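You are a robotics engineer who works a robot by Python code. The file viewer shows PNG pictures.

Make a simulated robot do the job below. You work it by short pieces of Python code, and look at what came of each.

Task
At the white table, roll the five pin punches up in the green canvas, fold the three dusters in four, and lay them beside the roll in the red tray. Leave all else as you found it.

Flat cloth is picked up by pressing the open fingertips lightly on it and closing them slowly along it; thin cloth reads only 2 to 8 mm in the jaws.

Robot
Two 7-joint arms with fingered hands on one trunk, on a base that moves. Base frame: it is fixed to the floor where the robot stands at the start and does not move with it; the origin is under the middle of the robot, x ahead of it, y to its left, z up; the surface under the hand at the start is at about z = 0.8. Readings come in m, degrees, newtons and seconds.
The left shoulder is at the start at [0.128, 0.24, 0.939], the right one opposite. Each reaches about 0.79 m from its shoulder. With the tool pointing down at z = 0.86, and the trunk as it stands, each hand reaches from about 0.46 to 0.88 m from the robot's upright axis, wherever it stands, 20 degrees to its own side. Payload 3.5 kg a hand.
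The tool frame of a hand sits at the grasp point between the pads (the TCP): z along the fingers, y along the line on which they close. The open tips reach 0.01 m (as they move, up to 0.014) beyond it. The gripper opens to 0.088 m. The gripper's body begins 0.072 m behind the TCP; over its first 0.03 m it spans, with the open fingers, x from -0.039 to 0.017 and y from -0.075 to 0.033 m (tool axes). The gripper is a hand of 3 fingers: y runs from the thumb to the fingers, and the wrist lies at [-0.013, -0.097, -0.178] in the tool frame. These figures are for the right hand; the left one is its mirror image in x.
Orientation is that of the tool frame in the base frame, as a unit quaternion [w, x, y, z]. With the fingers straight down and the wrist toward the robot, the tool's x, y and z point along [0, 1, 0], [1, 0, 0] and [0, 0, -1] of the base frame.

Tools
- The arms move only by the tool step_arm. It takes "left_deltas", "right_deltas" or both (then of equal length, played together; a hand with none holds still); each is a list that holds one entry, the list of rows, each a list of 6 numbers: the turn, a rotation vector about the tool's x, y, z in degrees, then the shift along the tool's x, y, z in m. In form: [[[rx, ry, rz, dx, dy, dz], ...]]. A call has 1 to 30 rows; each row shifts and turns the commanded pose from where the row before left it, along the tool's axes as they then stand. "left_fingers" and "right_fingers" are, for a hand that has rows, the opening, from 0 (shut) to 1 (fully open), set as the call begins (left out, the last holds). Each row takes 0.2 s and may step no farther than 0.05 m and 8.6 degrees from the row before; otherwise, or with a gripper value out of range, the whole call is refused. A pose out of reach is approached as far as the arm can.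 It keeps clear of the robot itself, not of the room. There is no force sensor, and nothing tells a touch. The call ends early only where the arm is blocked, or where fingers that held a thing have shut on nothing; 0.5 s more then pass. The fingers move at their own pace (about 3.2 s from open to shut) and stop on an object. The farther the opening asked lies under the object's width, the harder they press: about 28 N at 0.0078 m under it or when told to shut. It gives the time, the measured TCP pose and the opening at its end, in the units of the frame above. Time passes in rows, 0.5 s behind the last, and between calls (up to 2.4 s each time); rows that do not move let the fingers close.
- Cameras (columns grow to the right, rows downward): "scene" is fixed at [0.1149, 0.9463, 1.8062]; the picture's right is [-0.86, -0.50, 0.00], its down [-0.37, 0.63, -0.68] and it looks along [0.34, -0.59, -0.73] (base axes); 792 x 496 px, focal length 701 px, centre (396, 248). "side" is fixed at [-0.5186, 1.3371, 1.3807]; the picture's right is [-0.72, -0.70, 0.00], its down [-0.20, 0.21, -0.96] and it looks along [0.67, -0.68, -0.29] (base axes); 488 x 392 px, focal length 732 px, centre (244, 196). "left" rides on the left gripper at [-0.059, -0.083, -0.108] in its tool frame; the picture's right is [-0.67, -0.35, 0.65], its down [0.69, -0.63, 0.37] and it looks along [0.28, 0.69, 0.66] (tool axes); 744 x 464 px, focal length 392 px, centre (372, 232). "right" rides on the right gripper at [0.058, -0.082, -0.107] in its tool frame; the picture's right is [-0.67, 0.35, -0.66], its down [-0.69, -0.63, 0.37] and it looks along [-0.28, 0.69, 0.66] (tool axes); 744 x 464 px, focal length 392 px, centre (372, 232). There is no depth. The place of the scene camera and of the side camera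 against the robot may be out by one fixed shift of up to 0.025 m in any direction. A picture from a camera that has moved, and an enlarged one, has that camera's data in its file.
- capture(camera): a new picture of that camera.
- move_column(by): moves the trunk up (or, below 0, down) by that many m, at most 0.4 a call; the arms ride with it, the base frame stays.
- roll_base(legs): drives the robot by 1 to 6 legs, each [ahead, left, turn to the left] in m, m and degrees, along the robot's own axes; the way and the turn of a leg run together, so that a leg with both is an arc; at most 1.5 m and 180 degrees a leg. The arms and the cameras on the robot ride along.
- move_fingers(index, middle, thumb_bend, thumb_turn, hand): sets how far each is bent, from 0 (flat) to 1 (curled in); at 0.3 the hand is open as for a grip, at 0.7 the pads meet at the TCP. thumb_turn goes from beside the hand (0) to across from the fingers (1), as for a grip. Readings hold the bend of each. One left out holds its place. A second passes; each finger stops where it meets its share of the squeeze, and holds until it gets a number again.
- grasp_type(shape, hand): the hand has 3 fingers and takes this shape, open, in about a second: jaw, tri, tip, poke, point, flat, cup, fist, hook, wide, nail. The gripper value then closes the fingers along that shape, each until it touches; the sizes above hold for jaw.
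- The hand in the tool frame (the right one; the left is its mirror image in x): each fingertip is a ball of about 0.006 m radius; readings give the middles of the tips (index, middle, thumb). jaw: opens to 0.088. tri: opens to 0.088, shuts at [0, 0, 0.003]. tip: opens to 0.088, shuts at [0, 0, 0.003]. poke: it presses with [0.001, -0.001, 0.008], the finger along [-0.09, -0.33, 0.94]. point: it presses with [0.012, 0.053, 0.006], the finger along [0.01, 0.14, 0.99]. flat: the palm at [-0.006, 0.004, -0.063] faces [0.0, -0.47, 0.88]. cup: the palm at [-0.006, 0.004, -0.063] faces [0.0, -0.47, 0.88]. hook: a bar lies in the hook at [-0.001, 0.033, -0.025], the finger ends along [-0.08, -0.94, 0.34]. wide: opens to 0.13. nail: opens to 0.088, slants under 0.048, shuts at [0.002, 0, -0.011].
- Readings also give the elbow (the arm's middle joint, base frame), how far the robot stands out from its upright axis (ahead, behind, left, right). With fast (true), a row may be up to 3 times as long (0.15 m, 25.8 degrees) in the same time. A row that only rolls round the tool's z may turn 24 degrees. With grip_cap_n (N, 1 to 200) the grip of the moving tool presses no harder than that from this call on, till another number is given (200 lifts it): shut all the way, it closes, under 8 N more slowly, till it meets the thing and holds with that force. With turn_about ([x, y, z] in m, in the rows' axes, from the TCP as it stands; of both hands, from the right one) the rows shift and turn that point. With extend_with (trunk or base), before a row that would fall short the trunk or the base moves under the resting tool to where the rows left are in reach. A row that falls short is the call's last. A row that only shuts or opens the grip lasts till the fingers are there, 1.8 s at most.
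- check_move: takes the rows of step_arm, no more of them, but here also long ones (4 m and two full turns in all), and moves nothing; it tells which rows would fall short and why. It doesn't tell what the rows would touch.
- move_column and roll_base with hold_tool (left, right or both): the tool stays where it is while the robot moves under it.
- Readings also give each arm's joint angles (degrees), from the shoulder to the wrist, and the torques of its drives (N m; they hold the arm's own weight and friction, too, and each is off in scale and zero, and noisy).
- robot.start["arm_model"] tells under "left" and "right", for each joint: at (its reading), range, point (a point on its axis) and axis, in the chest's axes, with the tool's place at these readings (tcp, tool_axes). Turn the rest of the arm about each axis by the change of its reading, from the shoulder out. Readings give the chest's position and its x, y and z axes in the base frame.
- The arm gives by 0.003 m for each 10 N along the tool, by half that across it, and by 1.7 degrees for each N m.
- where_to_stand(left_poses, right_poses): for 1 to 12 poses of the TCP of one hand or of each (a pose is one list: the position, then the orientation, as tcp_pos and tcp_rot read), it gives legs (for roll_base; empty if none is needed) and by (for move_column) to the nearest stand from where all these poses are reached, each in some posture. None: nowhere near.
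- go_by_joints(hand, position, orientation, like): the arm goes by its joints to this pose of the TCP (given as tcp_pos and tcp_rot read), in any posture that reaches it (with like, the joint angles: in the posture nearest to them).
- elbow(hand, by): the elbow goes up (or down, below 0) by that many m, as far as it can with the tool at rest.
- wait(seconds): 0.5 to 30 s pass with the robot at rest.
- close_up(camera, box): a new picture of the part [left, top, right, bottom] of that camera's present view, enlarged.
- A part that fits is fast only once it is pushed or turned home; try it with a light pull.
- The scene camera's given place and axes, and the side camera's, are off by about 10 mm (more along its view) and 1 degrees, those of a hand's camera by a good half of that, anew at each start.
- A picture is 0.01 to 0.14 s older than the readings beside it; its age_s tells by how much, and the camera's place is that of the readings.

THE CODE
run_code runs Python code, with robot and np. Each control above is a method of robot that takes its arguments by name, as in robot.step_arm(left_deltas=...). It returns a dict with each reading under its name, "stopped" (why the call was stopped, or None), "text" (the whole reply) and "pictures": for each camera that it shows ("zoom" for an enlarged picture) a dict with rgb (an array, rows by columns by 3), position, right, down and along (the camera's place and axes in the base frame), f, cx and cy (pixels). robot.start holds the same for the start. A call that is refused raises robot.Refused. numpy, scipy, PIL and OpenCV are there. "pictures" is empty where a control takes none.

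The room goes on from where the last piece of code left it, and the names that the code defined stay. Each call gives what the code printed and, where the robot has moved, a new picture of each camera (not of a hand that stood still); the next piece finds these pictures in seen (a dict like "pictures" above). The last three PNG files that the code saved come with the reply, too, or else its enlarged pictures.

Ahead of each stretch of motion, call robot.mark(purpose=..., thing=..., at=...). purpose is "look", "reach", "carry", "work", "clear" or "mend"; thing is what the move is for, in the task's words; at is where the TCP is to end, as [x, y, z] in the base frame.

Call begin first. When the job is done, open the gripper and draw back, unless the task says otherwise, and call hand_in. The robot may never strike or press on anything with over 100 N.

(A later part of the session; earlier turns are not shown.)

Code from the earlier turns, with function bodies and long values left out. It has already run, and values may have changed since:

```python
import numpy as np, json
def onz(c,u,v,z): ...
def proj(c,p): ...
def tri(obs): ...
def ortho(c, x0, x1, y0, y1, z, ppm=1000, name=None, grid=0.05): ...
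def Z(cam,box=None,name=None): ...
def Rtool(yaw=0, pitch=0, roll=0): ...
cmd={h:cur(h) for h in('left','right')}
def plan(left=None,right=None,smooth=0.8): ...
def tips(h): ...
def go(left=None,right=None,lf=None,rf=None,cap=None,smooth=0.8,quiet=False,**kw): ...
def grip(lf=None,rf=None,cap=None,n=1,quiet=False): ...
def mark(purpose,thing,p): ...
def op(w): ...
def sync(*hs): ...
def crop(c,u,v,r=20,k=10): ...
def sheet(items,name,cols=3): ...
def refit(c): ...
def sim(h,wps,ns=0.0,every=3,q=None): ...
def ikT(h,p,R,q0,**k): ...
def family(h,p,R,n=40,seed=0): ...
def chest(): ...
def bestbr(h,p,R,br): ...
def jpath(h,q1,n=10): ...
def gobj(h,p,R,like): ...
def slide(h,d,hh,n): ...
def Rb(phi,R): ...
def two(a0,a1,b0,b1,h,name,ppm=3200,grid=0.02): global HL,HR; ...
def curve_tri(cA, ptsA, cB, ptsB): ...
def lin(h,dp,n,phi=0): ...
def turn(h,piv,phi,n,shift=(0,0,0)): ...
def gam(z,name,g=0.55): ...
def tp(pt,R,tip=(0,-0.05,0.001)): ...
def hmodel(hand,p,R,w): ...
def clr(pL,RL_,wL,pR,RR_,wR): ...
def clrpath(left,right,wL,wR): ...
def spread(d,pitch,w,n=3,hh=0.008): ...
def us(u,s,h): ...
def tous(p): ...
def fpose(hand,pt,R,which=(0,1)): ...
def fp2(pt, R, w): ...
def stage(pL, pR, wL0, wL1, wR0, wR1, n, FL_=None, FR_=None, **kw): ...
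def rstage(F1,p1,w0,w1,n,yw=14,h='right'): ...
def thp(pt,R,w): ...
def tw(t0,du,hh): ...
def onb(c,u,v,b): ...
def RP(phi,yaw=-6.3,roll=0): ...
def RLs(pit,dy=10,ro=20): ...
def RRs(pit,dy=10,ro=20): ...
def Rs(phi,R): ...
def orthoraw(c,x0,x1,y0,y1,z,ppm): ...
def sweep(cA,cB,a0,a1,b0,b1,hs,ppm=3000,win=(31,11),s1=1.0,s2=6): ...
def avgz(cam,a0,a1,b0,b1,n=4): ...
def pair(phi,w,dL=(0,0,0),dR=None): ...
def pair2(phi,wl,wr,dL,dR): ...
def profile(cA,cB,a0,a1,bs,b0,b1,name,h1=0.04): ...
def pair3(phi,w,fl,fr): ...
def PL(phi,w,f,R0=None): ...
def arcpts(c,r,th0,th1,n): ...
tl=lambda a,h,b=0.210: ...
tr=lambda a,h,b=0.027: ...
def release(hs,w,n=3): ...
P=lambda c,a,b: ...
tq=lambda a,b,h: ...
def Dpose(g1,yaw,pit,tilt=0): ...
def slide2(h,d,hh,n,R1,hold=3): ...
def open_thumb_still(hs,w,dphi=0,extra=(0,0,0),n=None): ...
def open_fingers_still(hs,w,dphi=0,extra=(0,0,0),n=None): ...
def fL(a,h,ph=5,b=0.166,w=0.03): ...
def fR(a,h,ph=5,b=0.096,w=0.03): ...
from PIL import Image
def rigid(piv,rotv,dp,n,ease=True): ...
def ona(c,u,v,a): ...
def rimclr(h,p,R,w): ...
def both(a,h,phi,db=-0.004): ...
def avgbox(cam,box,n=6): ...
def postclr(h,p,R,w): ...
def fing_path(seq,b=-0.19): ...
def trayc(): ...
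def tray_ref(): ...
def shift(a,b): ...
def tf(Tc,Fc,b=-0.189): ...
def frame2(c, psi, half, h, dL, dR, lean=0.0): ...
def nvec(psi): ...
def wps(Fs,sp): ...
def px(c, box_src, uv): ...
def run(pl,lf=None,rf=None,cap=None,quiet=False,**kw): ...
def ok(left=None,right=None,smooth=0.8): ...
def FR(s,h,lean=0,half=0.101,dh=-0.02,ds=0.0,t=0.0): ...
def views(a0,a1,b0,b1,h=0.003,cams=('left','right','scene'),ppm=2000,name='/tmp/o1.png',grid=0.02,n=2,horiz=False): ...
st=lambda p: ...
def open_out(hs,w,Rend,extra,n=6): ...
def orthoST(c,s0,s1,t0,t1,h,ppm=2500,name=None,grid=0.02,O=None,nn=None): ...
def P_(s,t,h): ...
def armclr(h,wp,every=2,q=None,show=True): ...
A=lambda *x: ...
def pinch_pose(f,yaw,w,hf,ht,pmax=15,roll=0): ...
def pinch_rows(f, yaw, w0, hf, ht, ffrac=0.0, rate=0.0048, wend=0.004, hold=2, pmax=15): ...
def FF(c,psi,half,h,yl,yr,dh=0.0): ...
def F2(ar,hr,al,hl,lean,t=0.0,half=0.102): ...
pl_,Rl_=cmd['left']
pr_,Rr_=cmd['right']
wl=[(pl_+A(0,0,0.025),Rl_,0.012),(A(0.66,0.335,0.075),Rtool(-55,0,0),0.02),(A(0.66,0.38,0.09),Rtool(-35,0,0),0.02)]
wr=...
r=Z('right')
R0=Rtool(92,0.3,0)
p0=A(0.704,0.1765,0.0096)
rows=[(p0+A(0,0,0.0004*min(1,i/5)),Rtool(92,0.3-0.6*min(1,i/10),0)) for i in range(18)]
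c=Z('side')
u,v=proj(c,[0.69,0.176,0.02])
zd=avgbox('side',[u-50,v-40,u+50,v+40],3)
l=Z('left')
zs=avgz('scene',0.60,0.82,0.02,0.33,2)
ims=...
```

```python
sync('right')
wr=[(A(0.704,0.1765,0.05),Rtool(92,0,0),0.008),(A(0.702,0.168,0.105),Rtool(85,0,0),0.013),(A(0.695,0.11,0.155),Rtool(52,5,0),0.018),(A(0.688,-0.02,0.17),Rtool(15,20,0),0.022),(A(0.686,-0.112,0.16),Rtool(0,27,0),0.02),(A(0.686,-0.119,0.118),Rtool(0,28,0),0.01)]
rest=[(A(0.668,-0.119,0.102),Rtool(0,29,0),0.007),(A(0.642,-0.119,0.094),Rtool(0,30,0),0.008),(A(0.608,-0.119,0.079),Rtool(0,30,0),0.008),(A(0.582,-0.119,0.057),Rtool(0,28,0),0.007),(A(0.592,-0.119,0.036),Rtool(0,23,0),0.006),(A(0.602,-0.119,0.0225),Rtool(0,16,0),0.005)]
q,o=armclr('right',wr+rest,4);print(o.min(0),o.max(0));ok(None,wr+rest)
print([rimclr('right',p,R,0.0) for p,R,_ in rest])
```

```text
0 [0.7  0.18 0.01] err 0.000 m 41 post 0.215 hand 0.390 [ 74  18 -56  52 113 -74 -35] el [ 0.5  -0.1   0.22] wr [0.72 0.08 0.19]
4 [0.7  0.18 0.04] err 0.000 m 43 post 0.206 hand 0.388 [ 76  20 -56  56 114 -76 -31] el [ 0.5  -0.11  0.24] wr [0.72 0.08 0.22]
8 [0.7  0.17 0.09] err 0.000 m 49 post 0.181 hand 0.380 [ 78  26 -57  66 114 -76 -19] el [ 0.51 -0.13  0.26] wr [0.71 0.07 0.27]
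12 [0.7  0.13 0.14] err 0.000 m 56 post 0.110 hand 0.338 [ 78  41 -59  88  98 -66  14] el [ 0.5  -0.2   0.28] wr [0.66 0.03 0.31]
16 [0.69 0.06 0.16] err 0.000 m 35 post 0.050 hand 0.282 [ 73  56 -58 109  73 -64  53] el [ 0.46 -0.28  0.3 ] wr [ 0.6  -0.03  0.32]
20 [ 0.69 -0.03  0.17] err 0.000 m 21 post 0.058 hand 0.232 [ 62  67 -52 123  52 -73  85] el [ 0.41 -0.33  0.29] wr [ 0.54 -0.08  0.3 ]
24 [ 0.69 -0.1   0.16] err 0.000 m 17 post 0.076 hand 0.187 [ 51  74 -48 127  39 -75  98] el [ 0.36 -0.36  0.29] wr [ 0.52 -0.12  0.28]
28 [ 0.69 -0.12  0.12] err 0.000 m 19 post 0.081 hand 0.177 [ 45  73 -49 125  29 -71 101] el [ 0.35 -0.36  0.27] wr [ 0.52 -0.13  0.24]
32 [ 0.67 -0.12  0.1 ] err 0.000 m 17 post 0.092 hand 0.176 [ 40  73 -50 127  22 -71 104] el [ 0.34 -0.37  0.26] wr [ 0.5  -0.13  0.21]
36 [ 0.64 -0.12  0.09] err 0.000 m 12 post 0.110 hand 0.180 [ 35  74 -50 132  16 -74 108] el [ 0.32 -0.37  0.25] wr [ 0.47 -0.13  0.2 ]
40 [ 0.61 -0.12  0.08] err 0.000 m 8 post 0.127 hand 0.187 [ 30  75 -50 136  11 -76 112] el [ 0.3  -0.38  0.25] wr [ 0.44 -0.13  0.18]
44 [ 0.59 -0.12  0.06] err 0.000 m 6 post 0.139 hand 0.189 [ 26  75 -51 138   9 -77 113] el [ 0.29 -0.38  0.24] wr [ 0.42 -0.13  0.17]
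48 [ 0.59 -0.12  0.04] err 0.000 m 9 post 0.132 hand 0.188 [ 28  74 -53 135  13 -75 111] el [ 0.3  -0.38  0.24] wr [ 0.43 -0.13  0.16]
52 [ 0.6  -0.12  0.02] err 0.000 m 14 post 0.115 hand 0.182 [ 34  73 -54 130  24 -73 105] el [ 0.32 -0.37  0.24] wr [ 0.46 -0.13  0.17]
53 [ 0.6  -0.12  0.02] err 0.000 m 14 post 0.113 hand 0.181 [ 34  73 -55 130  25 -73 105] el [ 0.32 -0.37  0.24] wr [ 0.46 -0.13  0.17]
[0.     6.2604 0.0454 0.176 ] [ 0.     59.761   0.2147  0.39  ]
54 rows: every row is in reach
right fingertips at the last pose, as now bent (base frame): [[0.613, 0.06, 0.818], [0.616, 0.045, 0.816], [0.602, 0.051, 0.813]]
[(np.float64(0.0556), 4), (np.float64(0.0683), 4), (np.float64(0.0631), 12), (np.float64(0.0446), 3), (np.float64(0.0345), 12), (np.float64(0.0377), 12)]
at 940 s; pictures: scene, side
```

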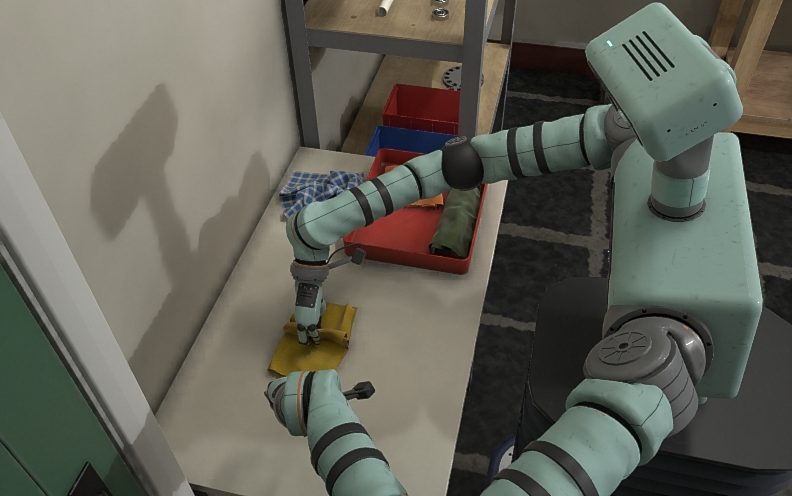

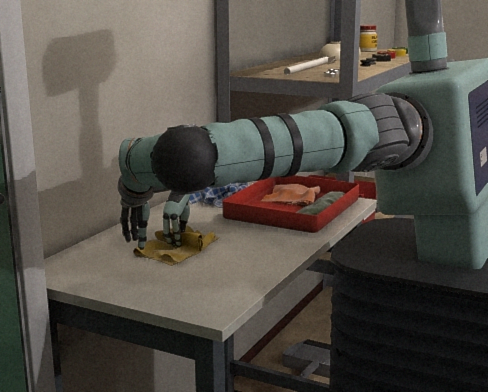

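```python
wr=[(A(0.704,0.1765,0.05),Rtool(92,0,0),0.008),(A(0.698,0.174,0.11),Rtool(83,0,0),0.013),(A(0.675,0.145,0.15),Rtool(40,10,0),0.018),(A(0.66,0.07,0.168),Rtool(5,24,0),0.02),(A(0.675,-0.03,0.17),Rtool(0,27,0),0.022),(A(0.686,-0.112,0.16),Rtool(0,27,0),0.02),(A(0.686,-0.119,0.120),Rtool(0,28,0),0.01)]
q,o=armclr('right',wr,3);print(o.min(0));ok(None,wr);print(clrpath(None,wr,0.036,0))
if o[:,2].min()>0.06 and o[:,1].min()>5:
    mark('carry','yellow duster into the red tray',wr[-1][0])
    go(right=wr)
    c=Z('side');u,v=proj(c,[0.66,-0.12,0.08]);zd=avgbox('side',[u-50,v-40,u+50,v+40],2);gam(zd,'/tmp/b.png',0.75)
    c=Z('scene');u,v=proj(c,[0.66,-0.12,0.08]);zs=avgbox('scene',[u-88,v-55,u+88,v+55],2);gam(zs,'/tmp/a.png',0.75)
```

```text
0 [0.7  0.18 0.01] err 0.000 m 41 post 0.215 hand 0.390 [ 74  18 -56  52 112 -74 -35] el [ 0.5  -0.1   0.22] wr [0.72 0.08 0.19]
3 [0.7  0.18 0.04] err 0.000 m 43 post 0.208 hand 0.389 [ 75  20 -56  55 114 -76 -32] el [ 0.5  -0.11  0.23] wr [0.72 0.08 0.21]
6 [0.7  0.18 0.07] err 0.000 m 46 post 0.195 hand 0.387 [ 77  23 -56  61 114 -76 -25] el [ 0.51 -0.12  0.25] wr [0.71 0.08 0.24]
9 [0.7  0.17 0.1 ] err 0.000 m 51 post 0.175 hand 0.384 [ 79  28 -57  70 112 -74 -13] el [ 0.51 -0.14  0.27] wr [0.7  0.08 0.28]
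12 [0.69 0.16 0.13] err 0.000 m 56 post 0.129 hand 0.367 [ 78  37 -60  88  95 -64  15] el [ 0.5  -0.18  0.28] wr [0.65 0.06 0.3 ]
15 [0.68 0.15 0.14] err 0.000 m 41 post 0.101 hand 0.361 [ 77  43 -62 103  73 -66  53] el [ 0.49 -0.21  0.28] wr [0.6  0.05 0.31]
18 [0.67 0.11 0.16] err 0.000 m 28 post 0.082 hand 0.352 [ 74  46 -61 116  57 -82  86] el [ 0.48 -0.23  0.28] wr [0.55 0.04 0.3 ]
21 [0.66 0.07 0.17] err 0.000 m 19 post 0.076 hand 0.348 [  70   47  -60  125   51 -105  112] el [ 0.47 -0.24  0.26] wr [0.5  0.04 0.29]
24 [0.67 0.01 0.17] err 0.000 m 15 post 0.051 hand 0.300 [  65   56  -58  129   47 -102  113] el [ 0.44 -0.29  0.27] wr [ 0.5  -0.01  0.29]
27 [ 0.68 -0.05  0.17] err 0.000 m 14 post 0.062 hand 0.243 [ 61  67 -57 130  42 -90 109] el [ 0.4  -0.33  0.29] wr [ 0.51 -0.06  0.28]
30 [ 0.69 -0.11  0.16] err 0.000 m 16 post 0.074 hand 0.188 [ 57  77 -56 128  37 -75 104] el [ 0.37 -0.36  0.31] wr [ 0.52 -0.12  0.27]
33 [ 0.69 -0.12  0.13] err 0.000 m 18 post 0.076 hand 0.178 [ 52  76 -57 126  30 -71 106] el [ 0.36 -0.36  0.3 ] wr [ 0.52 -0.13  0.24]
35 [ 0.69 -0.12  0.12] err 0.000 m 19 post 0.077 hand 0.176 [ 51  76 -57 125  27 -70 106] el [ 0.36 -0.36  0.29] wr [ 0.52 -0.13  0.23]
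[ 0.     14.3016  0.0503  0.176 ]
36 rows: every row is in reach
right fingertips at the last pose, as now bent (base frame): [[0.693, 0.083, 0.916], [0.697, 0.068, 0.915], [0.684, 0.074, 0.909]]
(np.float64(0.123), 6, 6)
at 940 s; pictures: scene, side
```

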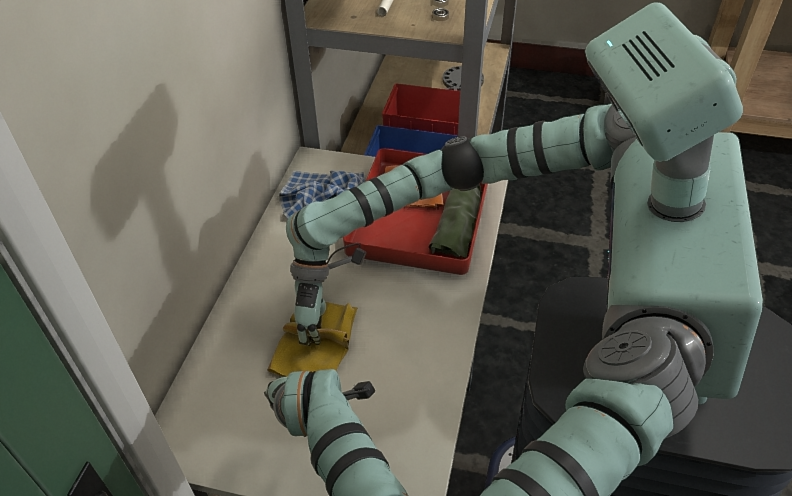

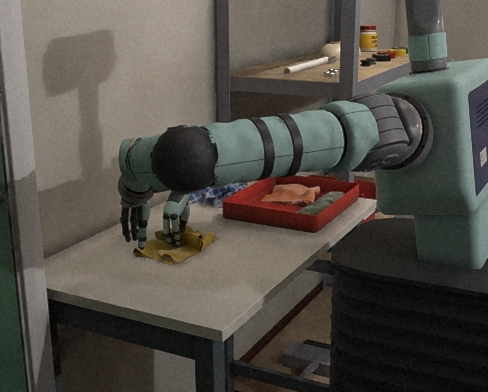

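```python
mark('carry','yellow duster into the red tray',wr[-1][0])
go(right=wr)
c=Z('side');u,v=proj(c,[0.66,-0.12,0.08]);zd=avgbox('side',[u-50,v-40,u+50,v+40],2);gam(zd,'/tmp/b.png',0.75)
c=Z('scene');u,v=proj(c,[0.66,-0.12,0.08]);zs=avgbox('scene',[u-88,v-55,u+88,v+55],2);gam(zs,'/tmp/a.png',0.75)
```

```text
right p [ 0.686  -0.1204  0.1182] ypr [ 0.  27.8  0.3] off [-0.  -1.4 -1.8] w 0.0 el [ 0.35 -0.36  0.29] q [ 49  76 -55 126  26 -70 105]
    tips [[0.6878, -0.1131, 0.1163], [0.6885, -0.1289, 0.1149], [0.6771, -0.1215, 0.1104]] bend [0.7, 0.71, 0.7, 1.0]
at 949 s; pictures: scene, right, side, b.png, a.png
```

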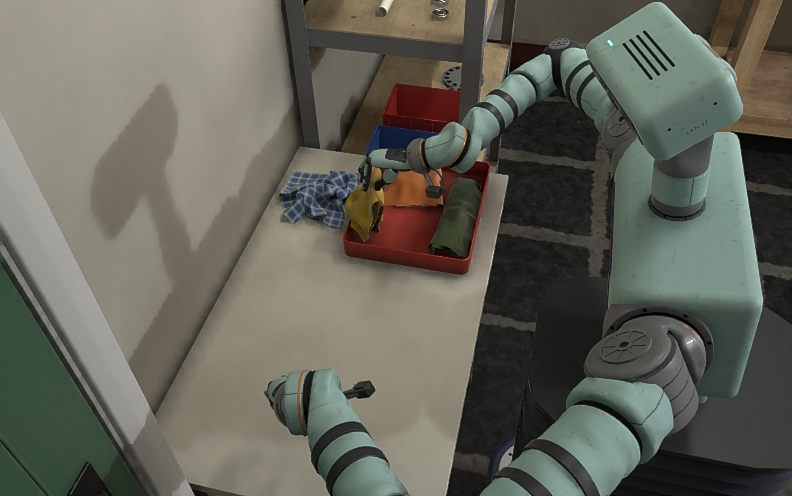

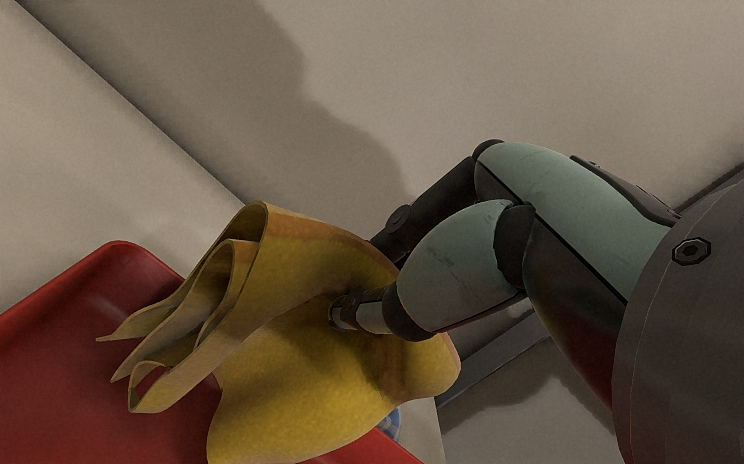

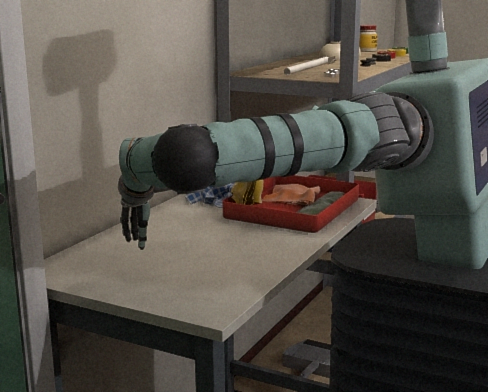

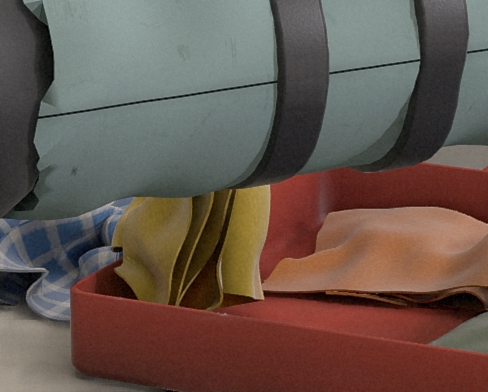

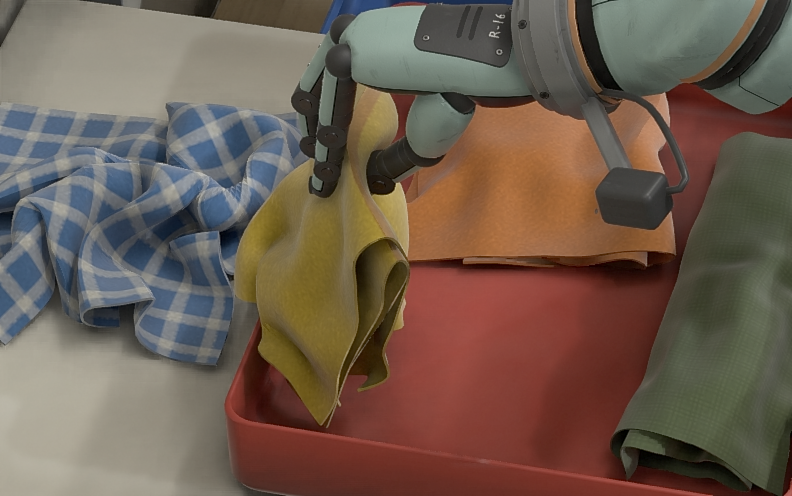

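```python
r=Z('right')
for nm,o in (('front open',[(zs,320,425),(r,97,340)]),('rear open',[(zs,387,380),(r,130,410)]),('rear fold',[(zs,404,327),(zd,263,297)])):
    p,res=tri(o);print(nm,np.round(p,3),res)
sync('right')
wr=[(A(0.668,-0.122,0.104),Rtool(0,29,0),0.007),(A(0.642,-0.123,0.094),Rtool(0,30,0),0.008),(A(0.608,-0.123,0.079),Rtool(0,30,0),0.008),(A(0.583,-0.122,0.057),Rtool(0,28,0),0.007)]
mark('carry','yellow duster into the red tray',wr[-1][0])
go(right=wr)
c=Z('scene');u,v=proj(c,[0.63,-0.14,0.03]);zs=avgbox('scene',[u-80,v-50,u+80,v+50],2);gam(zs,'/tmp/a.png',0.75)
ortho(dict(zs,rgb=np.clip(zs['rgb'],0,255).astype('u1')),0.50,0.74,-0.26,-0.02,0.008,2600,'/tmp/b.png',0.02);
```

```text
front open [ 0.68  -0.062  0.023] [0.0001 0.0001]
rear open [ 0.657 -0.088  0.032] [0.0002 0.0002]
rear fold [ 0.659 -0.135  0.021] [0.0028 0.0028]
right p [ 0.5826 -0.1217  0.0564] ypr [-0.  28.4 -0.2] off [-0.4  0.3 -0.6] w 0.0 el [ 0.3  -0.38  0.26] q [ 30  78 -58 139   7 -79 118]
    tips [[0.5845, -0.1145, 0.0544], [0.5851, -0.1303, 0.0532], [0.5738, -0.1229, 0.0486]] bend [0.7, 0.71, 0.7, 1.0]
at 953 s; pictures: scene, right, side, a.png, b.png
```

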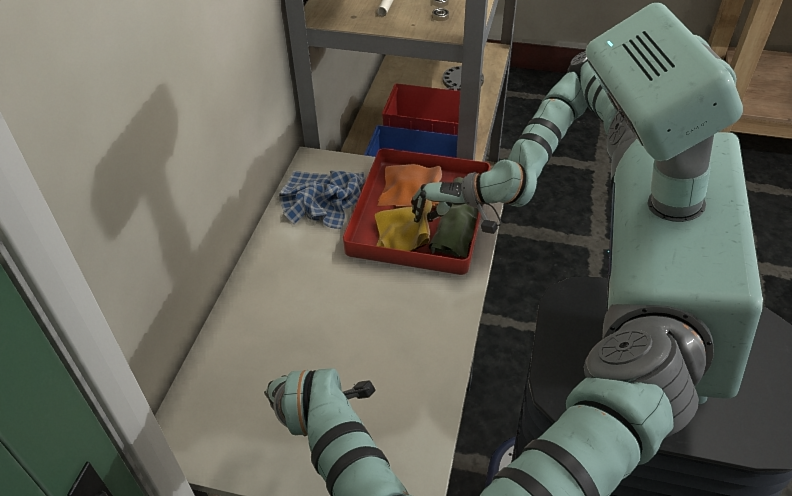

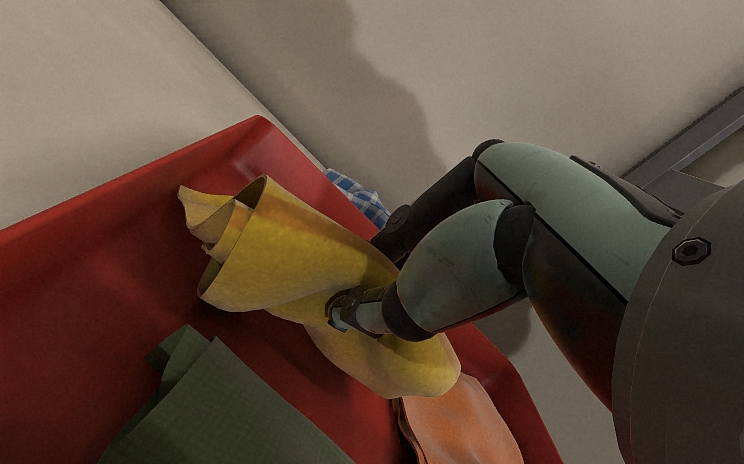

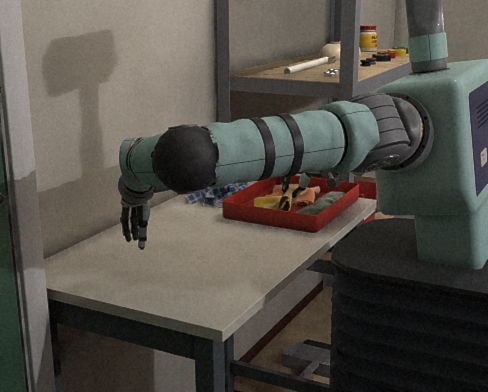

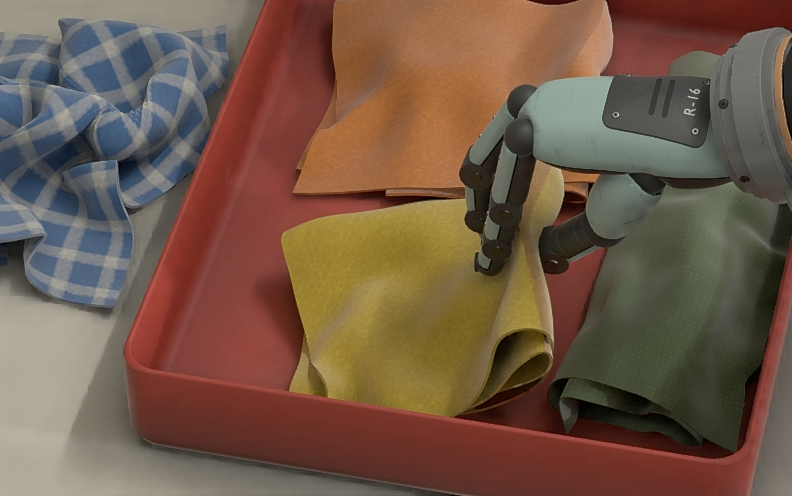

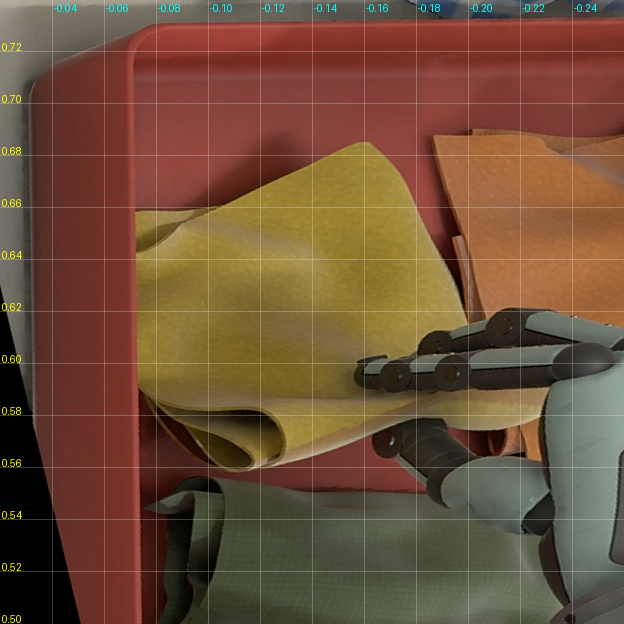

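```python
r=avgbox('right',[150,150,480,420],3);gam(r,'/tmp/a.png',0.65)
c=Z('side');u,v=proj(c,[0.63,-0.12,0.035]);zd=avgbox('side',[u-41,v-33,u+41,v+33],6);gam(zd,'/tmp/b.png',0.65)
c=Z('scene');u,v=proj(c,[0.63,-0.12,0.02]);zs=avgbox('scene',[u-66,v-41,u+66,v+41],4);gam(zs,'/tmp/c.png',0.7)
```

```text
at 953 s; pictures: a.png, b.png, c.png
```

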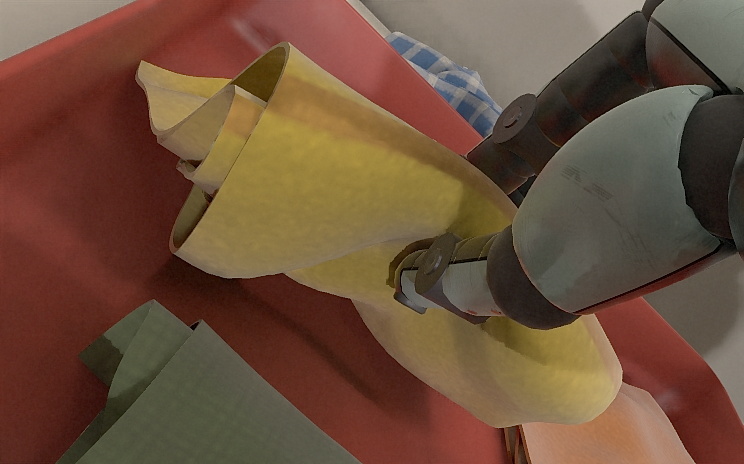

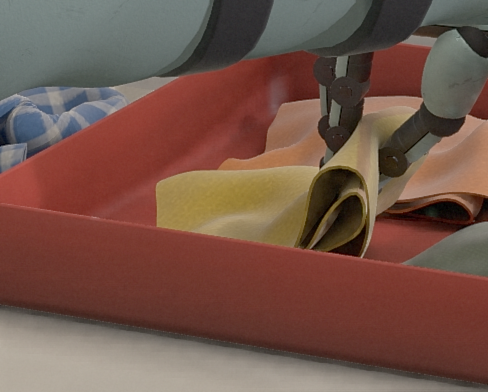

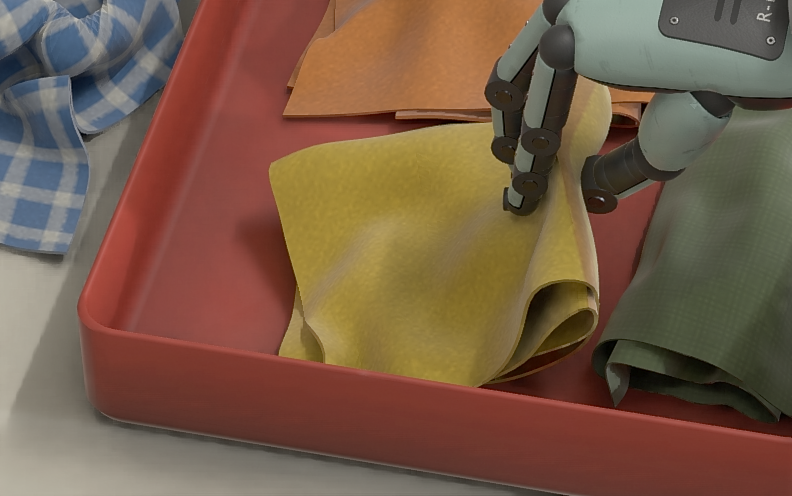

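```python
wr=[(A(0.594,-0.125,0.037),Rtool(-3,23,0),0.006),(A(0.606,-0.126,0.0225),Rtool(-5,16,0),0.005)]
mark('carry','yellow duster into the red tray',wr[-1][0])
go(right=wr)
mark('clear','yellow duster',A(0.59,-0.126,0.03))
open_out(['right'],0.036,{'right':Rtool(-5,-5,0)},(0.003,0,0.006),7)
c=Z('scene');u,v=proj(c,[0.63,-0.14,0.03]);zs=avgbox('scene',[u-80,v-50,u+80,v+50],2);gam(zs,'/tmp/a.png',0.75)
c=Z('side');u,v=proj(c,[0.63,-0.12,0.035]);zd=avgbox('side',[u-41,v-33,u+41,v+33],4);gam(zd,'/tmp/b.png',0.65)
```

```text
right p [ 0.6061 -0.1254  0.0238] ypr [-5.  16.4 -0.1] off [0.1 0.6 1.3] w 0.0 el [ 0.33 -0.37  0.25] q [ 38  73 -58 130  26 -80 112]
    tips [[0.6085, -0.1212, 0.0216], [0.6072, -0.1341, 0.0201], [0.5958, -0.1257, 0.018]] bend [0.7, 0.71, 0.7, 1.0]
right p [ 0.5893 -0.1235  0.0311] ypr [-5.1 -4.5  0. ] off [ 0.1  0.7 -0.2] w 0.0357 el [ 0.35 -0.36  0.28] q [ 49  76 -58 127  62 -82 101]
    tips [[0.613, -0.1208, 0.0262], [0.6114, -0.1343, 0.0265], [0.5644, -0.1213, 0.0313]] bend [0.54, 0.54, 0.54, 1.0]
at 958 s; pictures: scene, right, side, a.png, b.png
```

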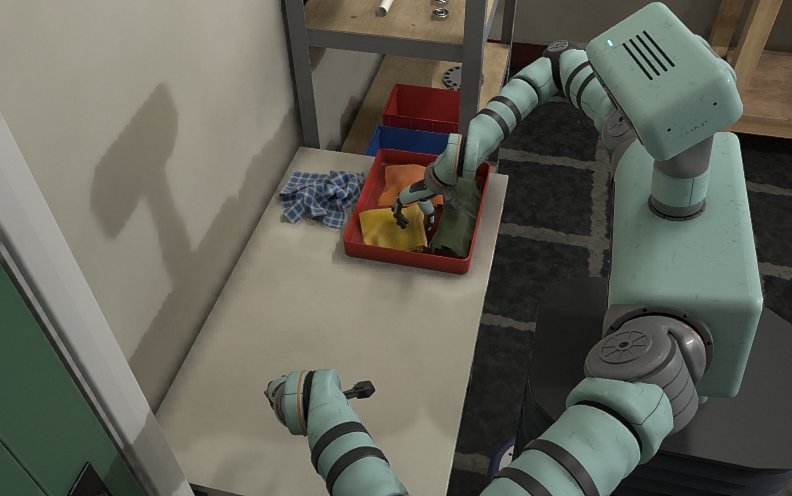

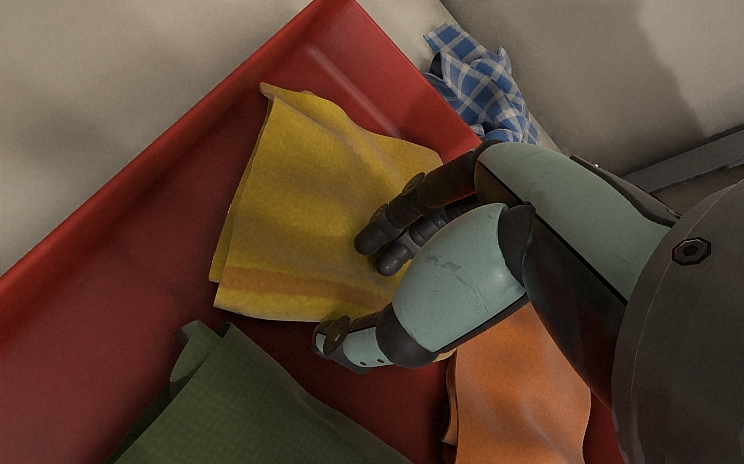

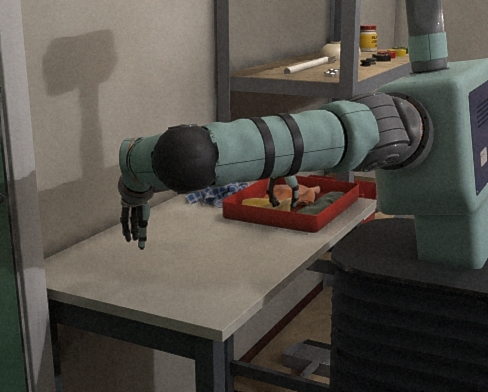

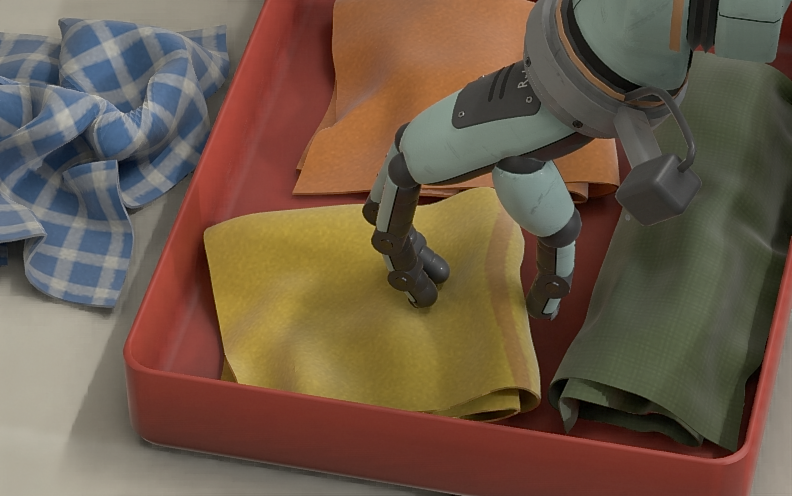

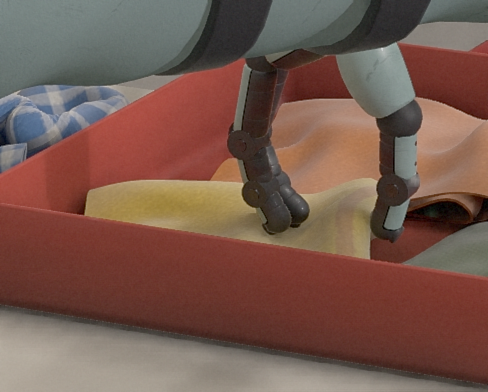

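```python
sync('left','right')
zs=avgz('scene',0.72,0.90,-0.20,-0.07,5);gam(zs,'/tmp/a.png',0.8)
c=Z('side');u,v=proj(c,[0.79,-0.12,0.015]);zd=avgbox('side',[u-41,v-33,u+41,v+33],8);gam(zd,'/tmp/b.png',0.65)
for yw in (-60,-75,-90):
    wr=[(A(0.60,-0.12,0.09),Rtool(-10,0,0),0.02),(A(0.70,-0.10,0.11),Rtool(-45,0,0),0.02),(A(0.762,-0.105,0.05),Rtool(yw,0,0),0.02),(A(0.762,-0.105,0.009),Rtool(yw,0,0),0.02),(A(0.77,-0.02,0.04),Rtool(yw+15,0,0),0.02),(A(0.78,0.10,0.04),Rtool(-35,0,0),0.02),(A(0.63,0.08,0.04),Rtool(0,0,0),0.02)]
    print(yw,rimclr('right',*wr[3][:2],0.036));q,o=armclr('right',wr,5)
```

```text
-60 (np.float64(0.0127), 2)
0 [ 0.59 -0.12  0.04] err 0.000 m 17 post 0.081 hand 0.180 [ 50  75 -58 127  63 -83 101] el [ 0.35 -0.36  0.28] wr [ 0.51 -0.13  0.22]
5 [ 0.64 -0.11  0.1 ] err 0.000 m 22 post 0.057 hand 0.211 [  62   68  -58  122   76 -107  125] el [ 0.4  -0.33  0.29] wr [ 0.55 -0.08  0.28]
10 [ 0.73 -0.1   0.09] err 0.000 m 25 post 0.065 hand 0.211 [  73   50  -64   92   85 -122  147] el [ 0.47 -0.25  0.28] wr [ 0.66 -0.03  0.26]
15 [ 0.76 -0.1   0.01] err 0.000 m 29 post 0.111 hand 0.214 [  71   38  -66   71   74 -111  143] el [ 0.49 -0.2   0.24] wr [ 0.7  -0.02  0.19]
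20 [ 0.77 -0.01  0.04] err 0.000 m 37 post 0.153 hand 0.310 [  76   31  -67   71   73 -110  135] el [ 0.5  -0.16  0.25] wr [0.69 0.05 0.22]
25 [0.78 0.09 0.04] err 0.000 m 40 post 0.231 hand 0.410 [  82   17  -69   57   69 -104  127] el [ 0.51 -0.08  0.26] wr [0.69 0.14 0.22]
30 [0.69 0.09 0.04] err 0.000 m 47 post 0.145 hand 0.408 [  74   32  -71   94   68 -106  125] el [ 0.5  -0.17  0.24] wr [0.59 0.1  0.22]
34 [0.63 0.08 0.04] err 0.000 m 32 post 0.101 hand 0.375 [  71   40  -73  112   64 -102  119] el [ 0.48 -0.21  0.24] wr [0.53 0.07 0.22]
-75 (np.float64(0.0216), 2)
0 [ 0.59 -0.12  0.04] err 0.000 m 17 post 0.081 hand 0.180 [ 50  75 -58 127  63 -83 101] el [ 0.35 -0.36  0.28] wr [ 0.51 -0.13  0.22]
5 [ 0.64 -0.11  0.1 ] err 0.000 m 22 post 0.057 hand 0.211 [  62   68  -58  122   76 -107  125] el [ 0.4  -0.33  0.29] wr [ 0.55 -0.08  0.28]
10 [ 0.73 -0.1   0.09] err 0.000 m 17 post 0.072 hand 0.209 [  75   49  -65   90   89 -126  155] el [ 0.48 -0.25  0.28] wr [ 0.66 -0.03  0.26]
15 [ 0.76 -0.1   0.01] err 0.000 m 15 post 0.139 hand 0.210 [  75   33  -68   61   83 -119  157] el [ 0.5  -0.17  0.25] wr [ 0.72 -0.01  0.19]
20 [ 0.77 -0.01  0.04] err 0.000 m 24 post 0.179 hand 0.305 [  79   27  -69   63   80 -117  148] el [ 0.51 -0.13  0.26] wr [0.71 0.07 0.22]
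25 [0.78 0.09 0.04] err 0.000 m 40 post 0.234 hand 0.409 [  83   17  -71   57   71 -103  129] el [ 0.51 -0.08  0.26] wr [0.69 0.14 0.22]
30 [0.69 0.09 0.04] err 0.000 m 46 post 0.145 hand 0.408 [  76   33  -73   94   69 -104  126] el [ 0.5  -0.17  0.25] wr [0.59 0.1  0.22]
34 [0.63 0.08 0.04] err 0.000 m 32 post 0.101 hand 0.375 [  73   41  -75  112   65 -100  120] el [ 0.48 -0.21  0.25] wr [0.53 0.07 0.22]
-90 (np.float64(0.0251), 6)
0 [ 0.59 -0.12  0.04] err 0.000 m 17 post 0.081 hand 0.180 [ 50  75 -58 127  63 -83 101] el [ 0.35 -0.36  0.28] wr [ 0.51 -0.13  0.22]
5 [ 0.64 -0.11  0.1 ] err 0.000 m 22 post 0.057 hand 0.211 [  62   68  -58  122   77 -107  126] el [ 0.4  -0.33  0.29] wr [ 0.55 -0.08  0.28]
10 [ 0.72 -0.1   0.09] err 0.000 m 14 post 0.068 hand 0.210 [  75   50  -66   92   92 -128  158] el [ 0.48 -0.25  0.29] wr [ 0.66 -0.03  0.27]
15 [ 0.76 -0.1   0.04] err 0.000 m 0 post 0.156 hand 0.202 [  84   33  -79   54  102 -124  172] el [ 0.51 -0.16  0.29] wr [ 0.75 -0.01  0.22]
20 [ 0.77 -0.05  0.03] err 0.000 m 7 post 0.194 hand 0.262 [  84   25  -79   51   96 -120  165] el [ 0.51 -0.12  0.28] wr [0.74 0.05 0.21]
25 [0.78 0.05 0.04] err 0.000 m 29 post 0.226 hand 0.364 [  87   20  -80   55   83 -107  143] el [ 0.52 -0.09  0.28] wr [0.71 0.12 0.22]
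30 [0.73 0.09 0.04] err 0.000 m 42 post 0.183 hand 0.416 [ 85  28 -82  79  74 -98 130] el [ 0.51 -0.13  0.28] wr [0.64 0.12 0.22]
35 [0.64 0.08 0.04] err 0.000 m 34 post 0.109 hand 0.378 [ 81  42 -84 110  66 -94 125] el [ 0.5  -0.2   0.29] wr [0.54 0.07 0.22]
36 [0.63 0.08 0.04] err 0.000 m 32 post 0.105 hand 0.375 [ 81  42 -84 112  66 -94 124] el [ 0.5  -0.21  0.29] wr [0.53 0.07 0.22]
at 958 s; pictures: a.png, b.png
```

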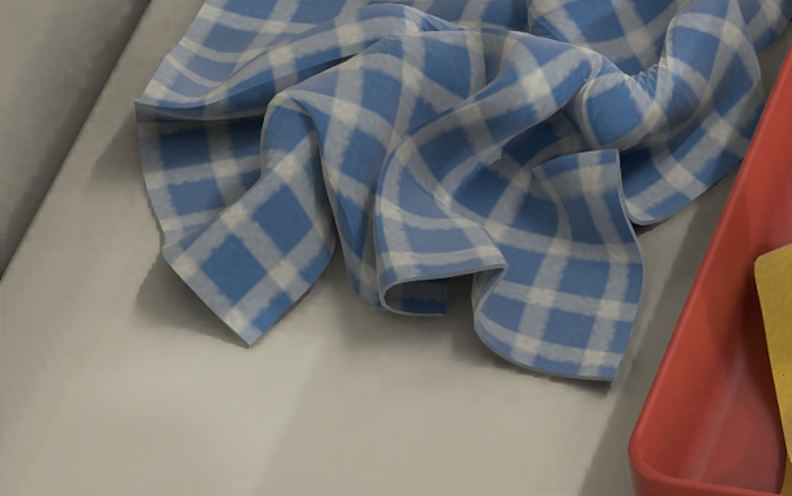

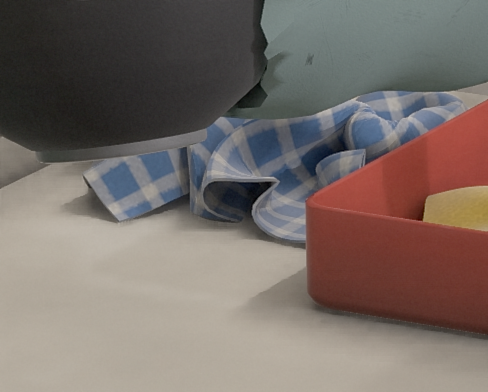

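```python
print('P1',onz(zs,613,380,0.003),'P2',tri([(zs,250,346),(zd,119,221)]))
print('edge',tri([(zs,478,335),(zd,252,213)]),tri([(zs,505,266),(zd,277,181)]))
p,R=cmd['right']
wr=[(p+A(0.004,0,0.05),Rtool(-10,-2,0),0.014),(A(0.68,-0.11,0.105),Rtool(-45,0,0),0.02),(A(0.755,-0.122,0.08),Rtool(-72,0,0),0.02),(A(0.764,-0.126,0.052),Rtool(-78,0,0),0.012)]
wl=[(A(0.66,0.37,0.09),Rtool(-35,0,0),0.02)]
ok(None,wr);print(min(rimclr('right',p,R,0.036) for p,R in plan(None,wr)['right']))
mark('reach','blue duster (near left corner)',wr[-1][0])
go(right=wr,rf=op(0.031))
o=views(0.72,0.84,-0.19,-0.07,0.003,cams=('scene','right'),ppm=4800,name='/tmp/a.png',horiz=True,grid=0.01,n=2)
c=Z('scene');u,v=proj(c,[0.63,-0.17,0.02]);zt=avgbox('scene',[u-88,v-55,u+88,v+55],3);gam(zt,'/tmp/b.png',0.75)
```

```text
P1 [ 0.7437 -0.1067  0.003 ] P2 (array([ 0.8423, -0.0982,  0.0018]), array([0.0004, 0.0004]))
edge (array([ 0.7801, -0.1065,  0.0119]), array([0.0004, 0.0004])) (array([ 0.7773, -0.1236,  0.0219]), array([0.0003, 0.0003]))
17 rows: every row is in reach
right fingertips at the last pose, as now bent (base frame): [[0.784, 0.073, 0.848], [0.772, 0.066, 0.848], [0.757, 0.114, 0.849]]
(np.float64(0.0298), 0)
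right p [ 0.7643 -0.1263  0.0513] ypr [-78.   -0.1  -0.4] off [ 0.3 -0.3 -0.7] w 0.0293 el [ 0.5  -0.2   0.28] q [  78   40  -69   65   92 -125  162]
    tips [[0.7739, -0.1462, 0.0476], [0.7596, -0.1503, 0.0485], [0.7599, -0.1053, 0.0485]] bend [0.56, 0.56, 0.57, 1.0]
at 961 s; pictures: scene, right, side, a.png, b.png
```

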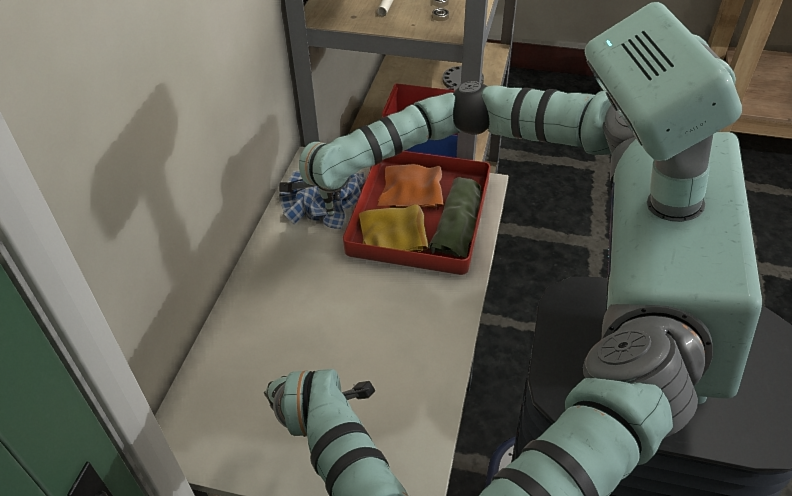

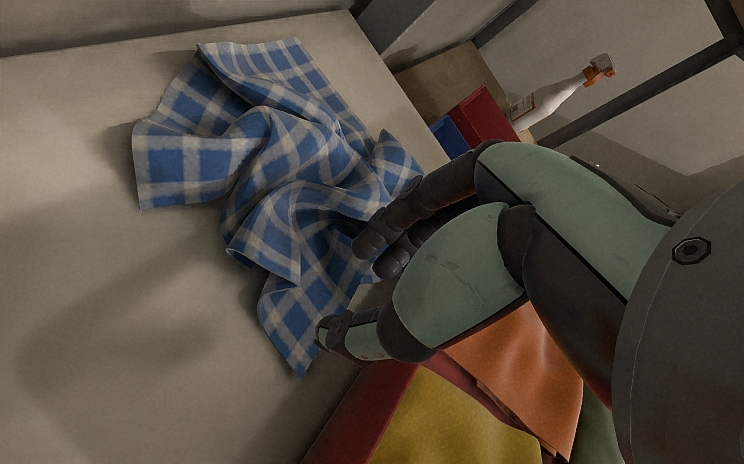

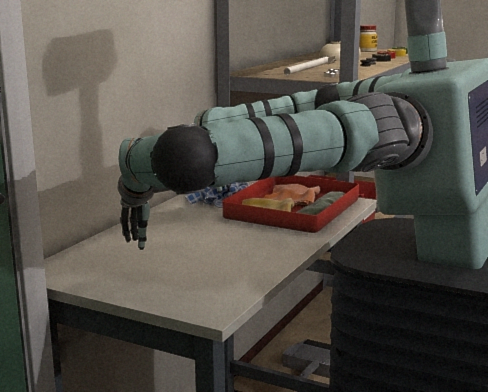

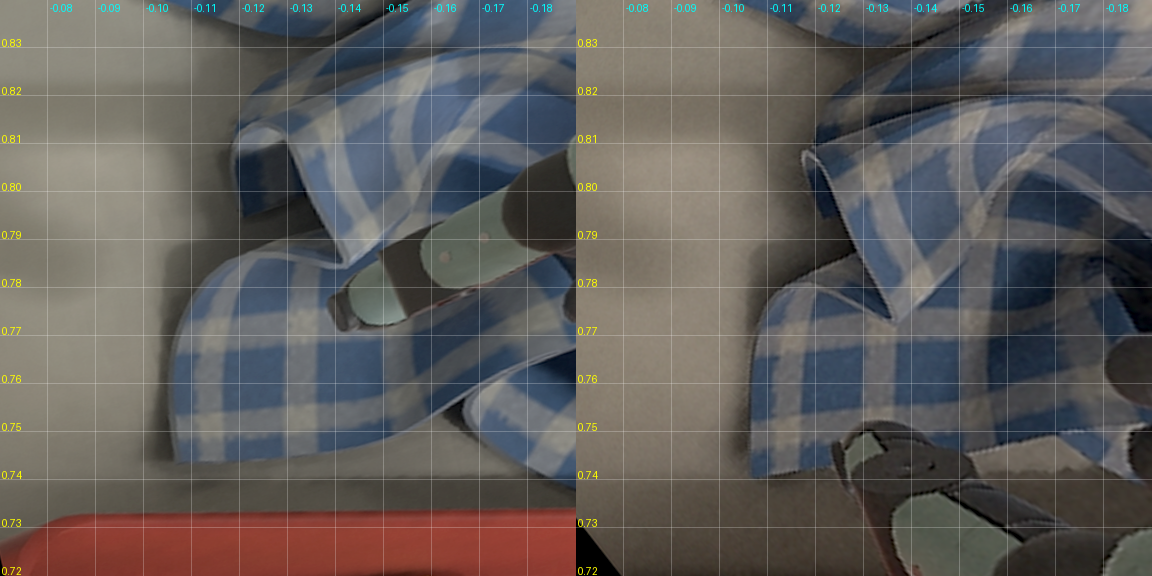

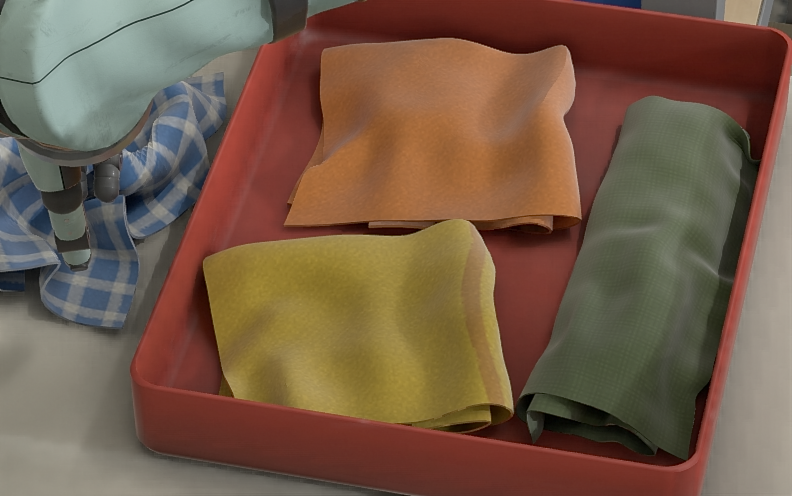

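```python
sync('right');yw=-80;RR=Rtool(yw,1.2,0);d=np.r_[nvec(yw)[:2],0]
pR=A(0.7595,-0.1125,0.0088)
ok(None,[(pR,RR,0.01)]);print(rimclr('right',pR,RR,0.03))
mark('reach','blue duster (near left corner)',pR)
go(right=[(pR+A(0,0,0.02),RR,0.01),(pR+A(0,0,0.006),RR,0.007),(pR,RR,0.004)])
run({'right':slide2('right',0.011,0.0087,5,Rtool(yw,0.5,0))},rf=0,cap=7)
p=cmd['right'][0]+A(0.004,0.012,0.028)
mark('carry','blue duster (out from behind the tray)',p)
try: go(right=[(p,Rtool(-76,0,0),0.007)])
except RuntimeError as e: print(e)
r=avgbox('right',[200,160,460,400],2);gam(r,'/tmp/b.png',0.65)
c=Z('scene');u,v=proj(c,[0.78,-0.13,0.02]);zs=avgbox('scene',[u-66,v-41,u+66,v+41],3);gam(zs,'/tmp/a.png',0.75)
```

```text
7 rows: every row is in reach
right fingertips at the last pose, as now bent (base frame): [[0.774, 0.087, 0.805], [0.762, 0.08, 0.806], [0.751, 0.123, 0.805]]
(np.float64(0.0223), 2)
right p [ 0.7594 -0.112   0.0105] ypr [-80.    1.3   0.2] off [-0.1  0.5  1.7] w 0.0296 el [ 0.5  -0.18  0.25] q [  76   34  -71   61   87 -122  164]
    tips [[0.7684, -0.1322, 0.0074], [0.7539, -0.1358, 0.0082], [0.7558, -0.0909, 0.0072]] bend [0.56, 0.56, 0.57, 1.0]
right p [ 0.7617 -0.1228  0.0098] ypr [-80.    0.9   0.2] off [0.3 0.6 1.1] w 0.0 el [ 0.5  -0.18  0.25] q [  75   36  -70   60   86 -120  162]
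    tips [[0.7654, -0.1218, 0.006], [0.7538, -0.1267, 0.0071], [0.7608, -0.1166, 0.0087]] bend [0.71, 0.71, 0.7, 1.0]
right p [ 0.7651 -0.1113  0.0362] ypr [-76.3   0.1  -0.1] off [-0.3  0.  -0.5] w 0.0 el [ 0.5  -0.19  0.27] q [  77   37  -69   64   89 -123  161]
    tips [[0.77, -0.1104, 0.0331], [0.7566, -0.1157, 0.0329], [0.7617, -0.1057, 0.034]] bend [0.71, 0.71, 0.69, 1.0]
at 967 s; pictures: scene, right, side, b.png, a.png
```

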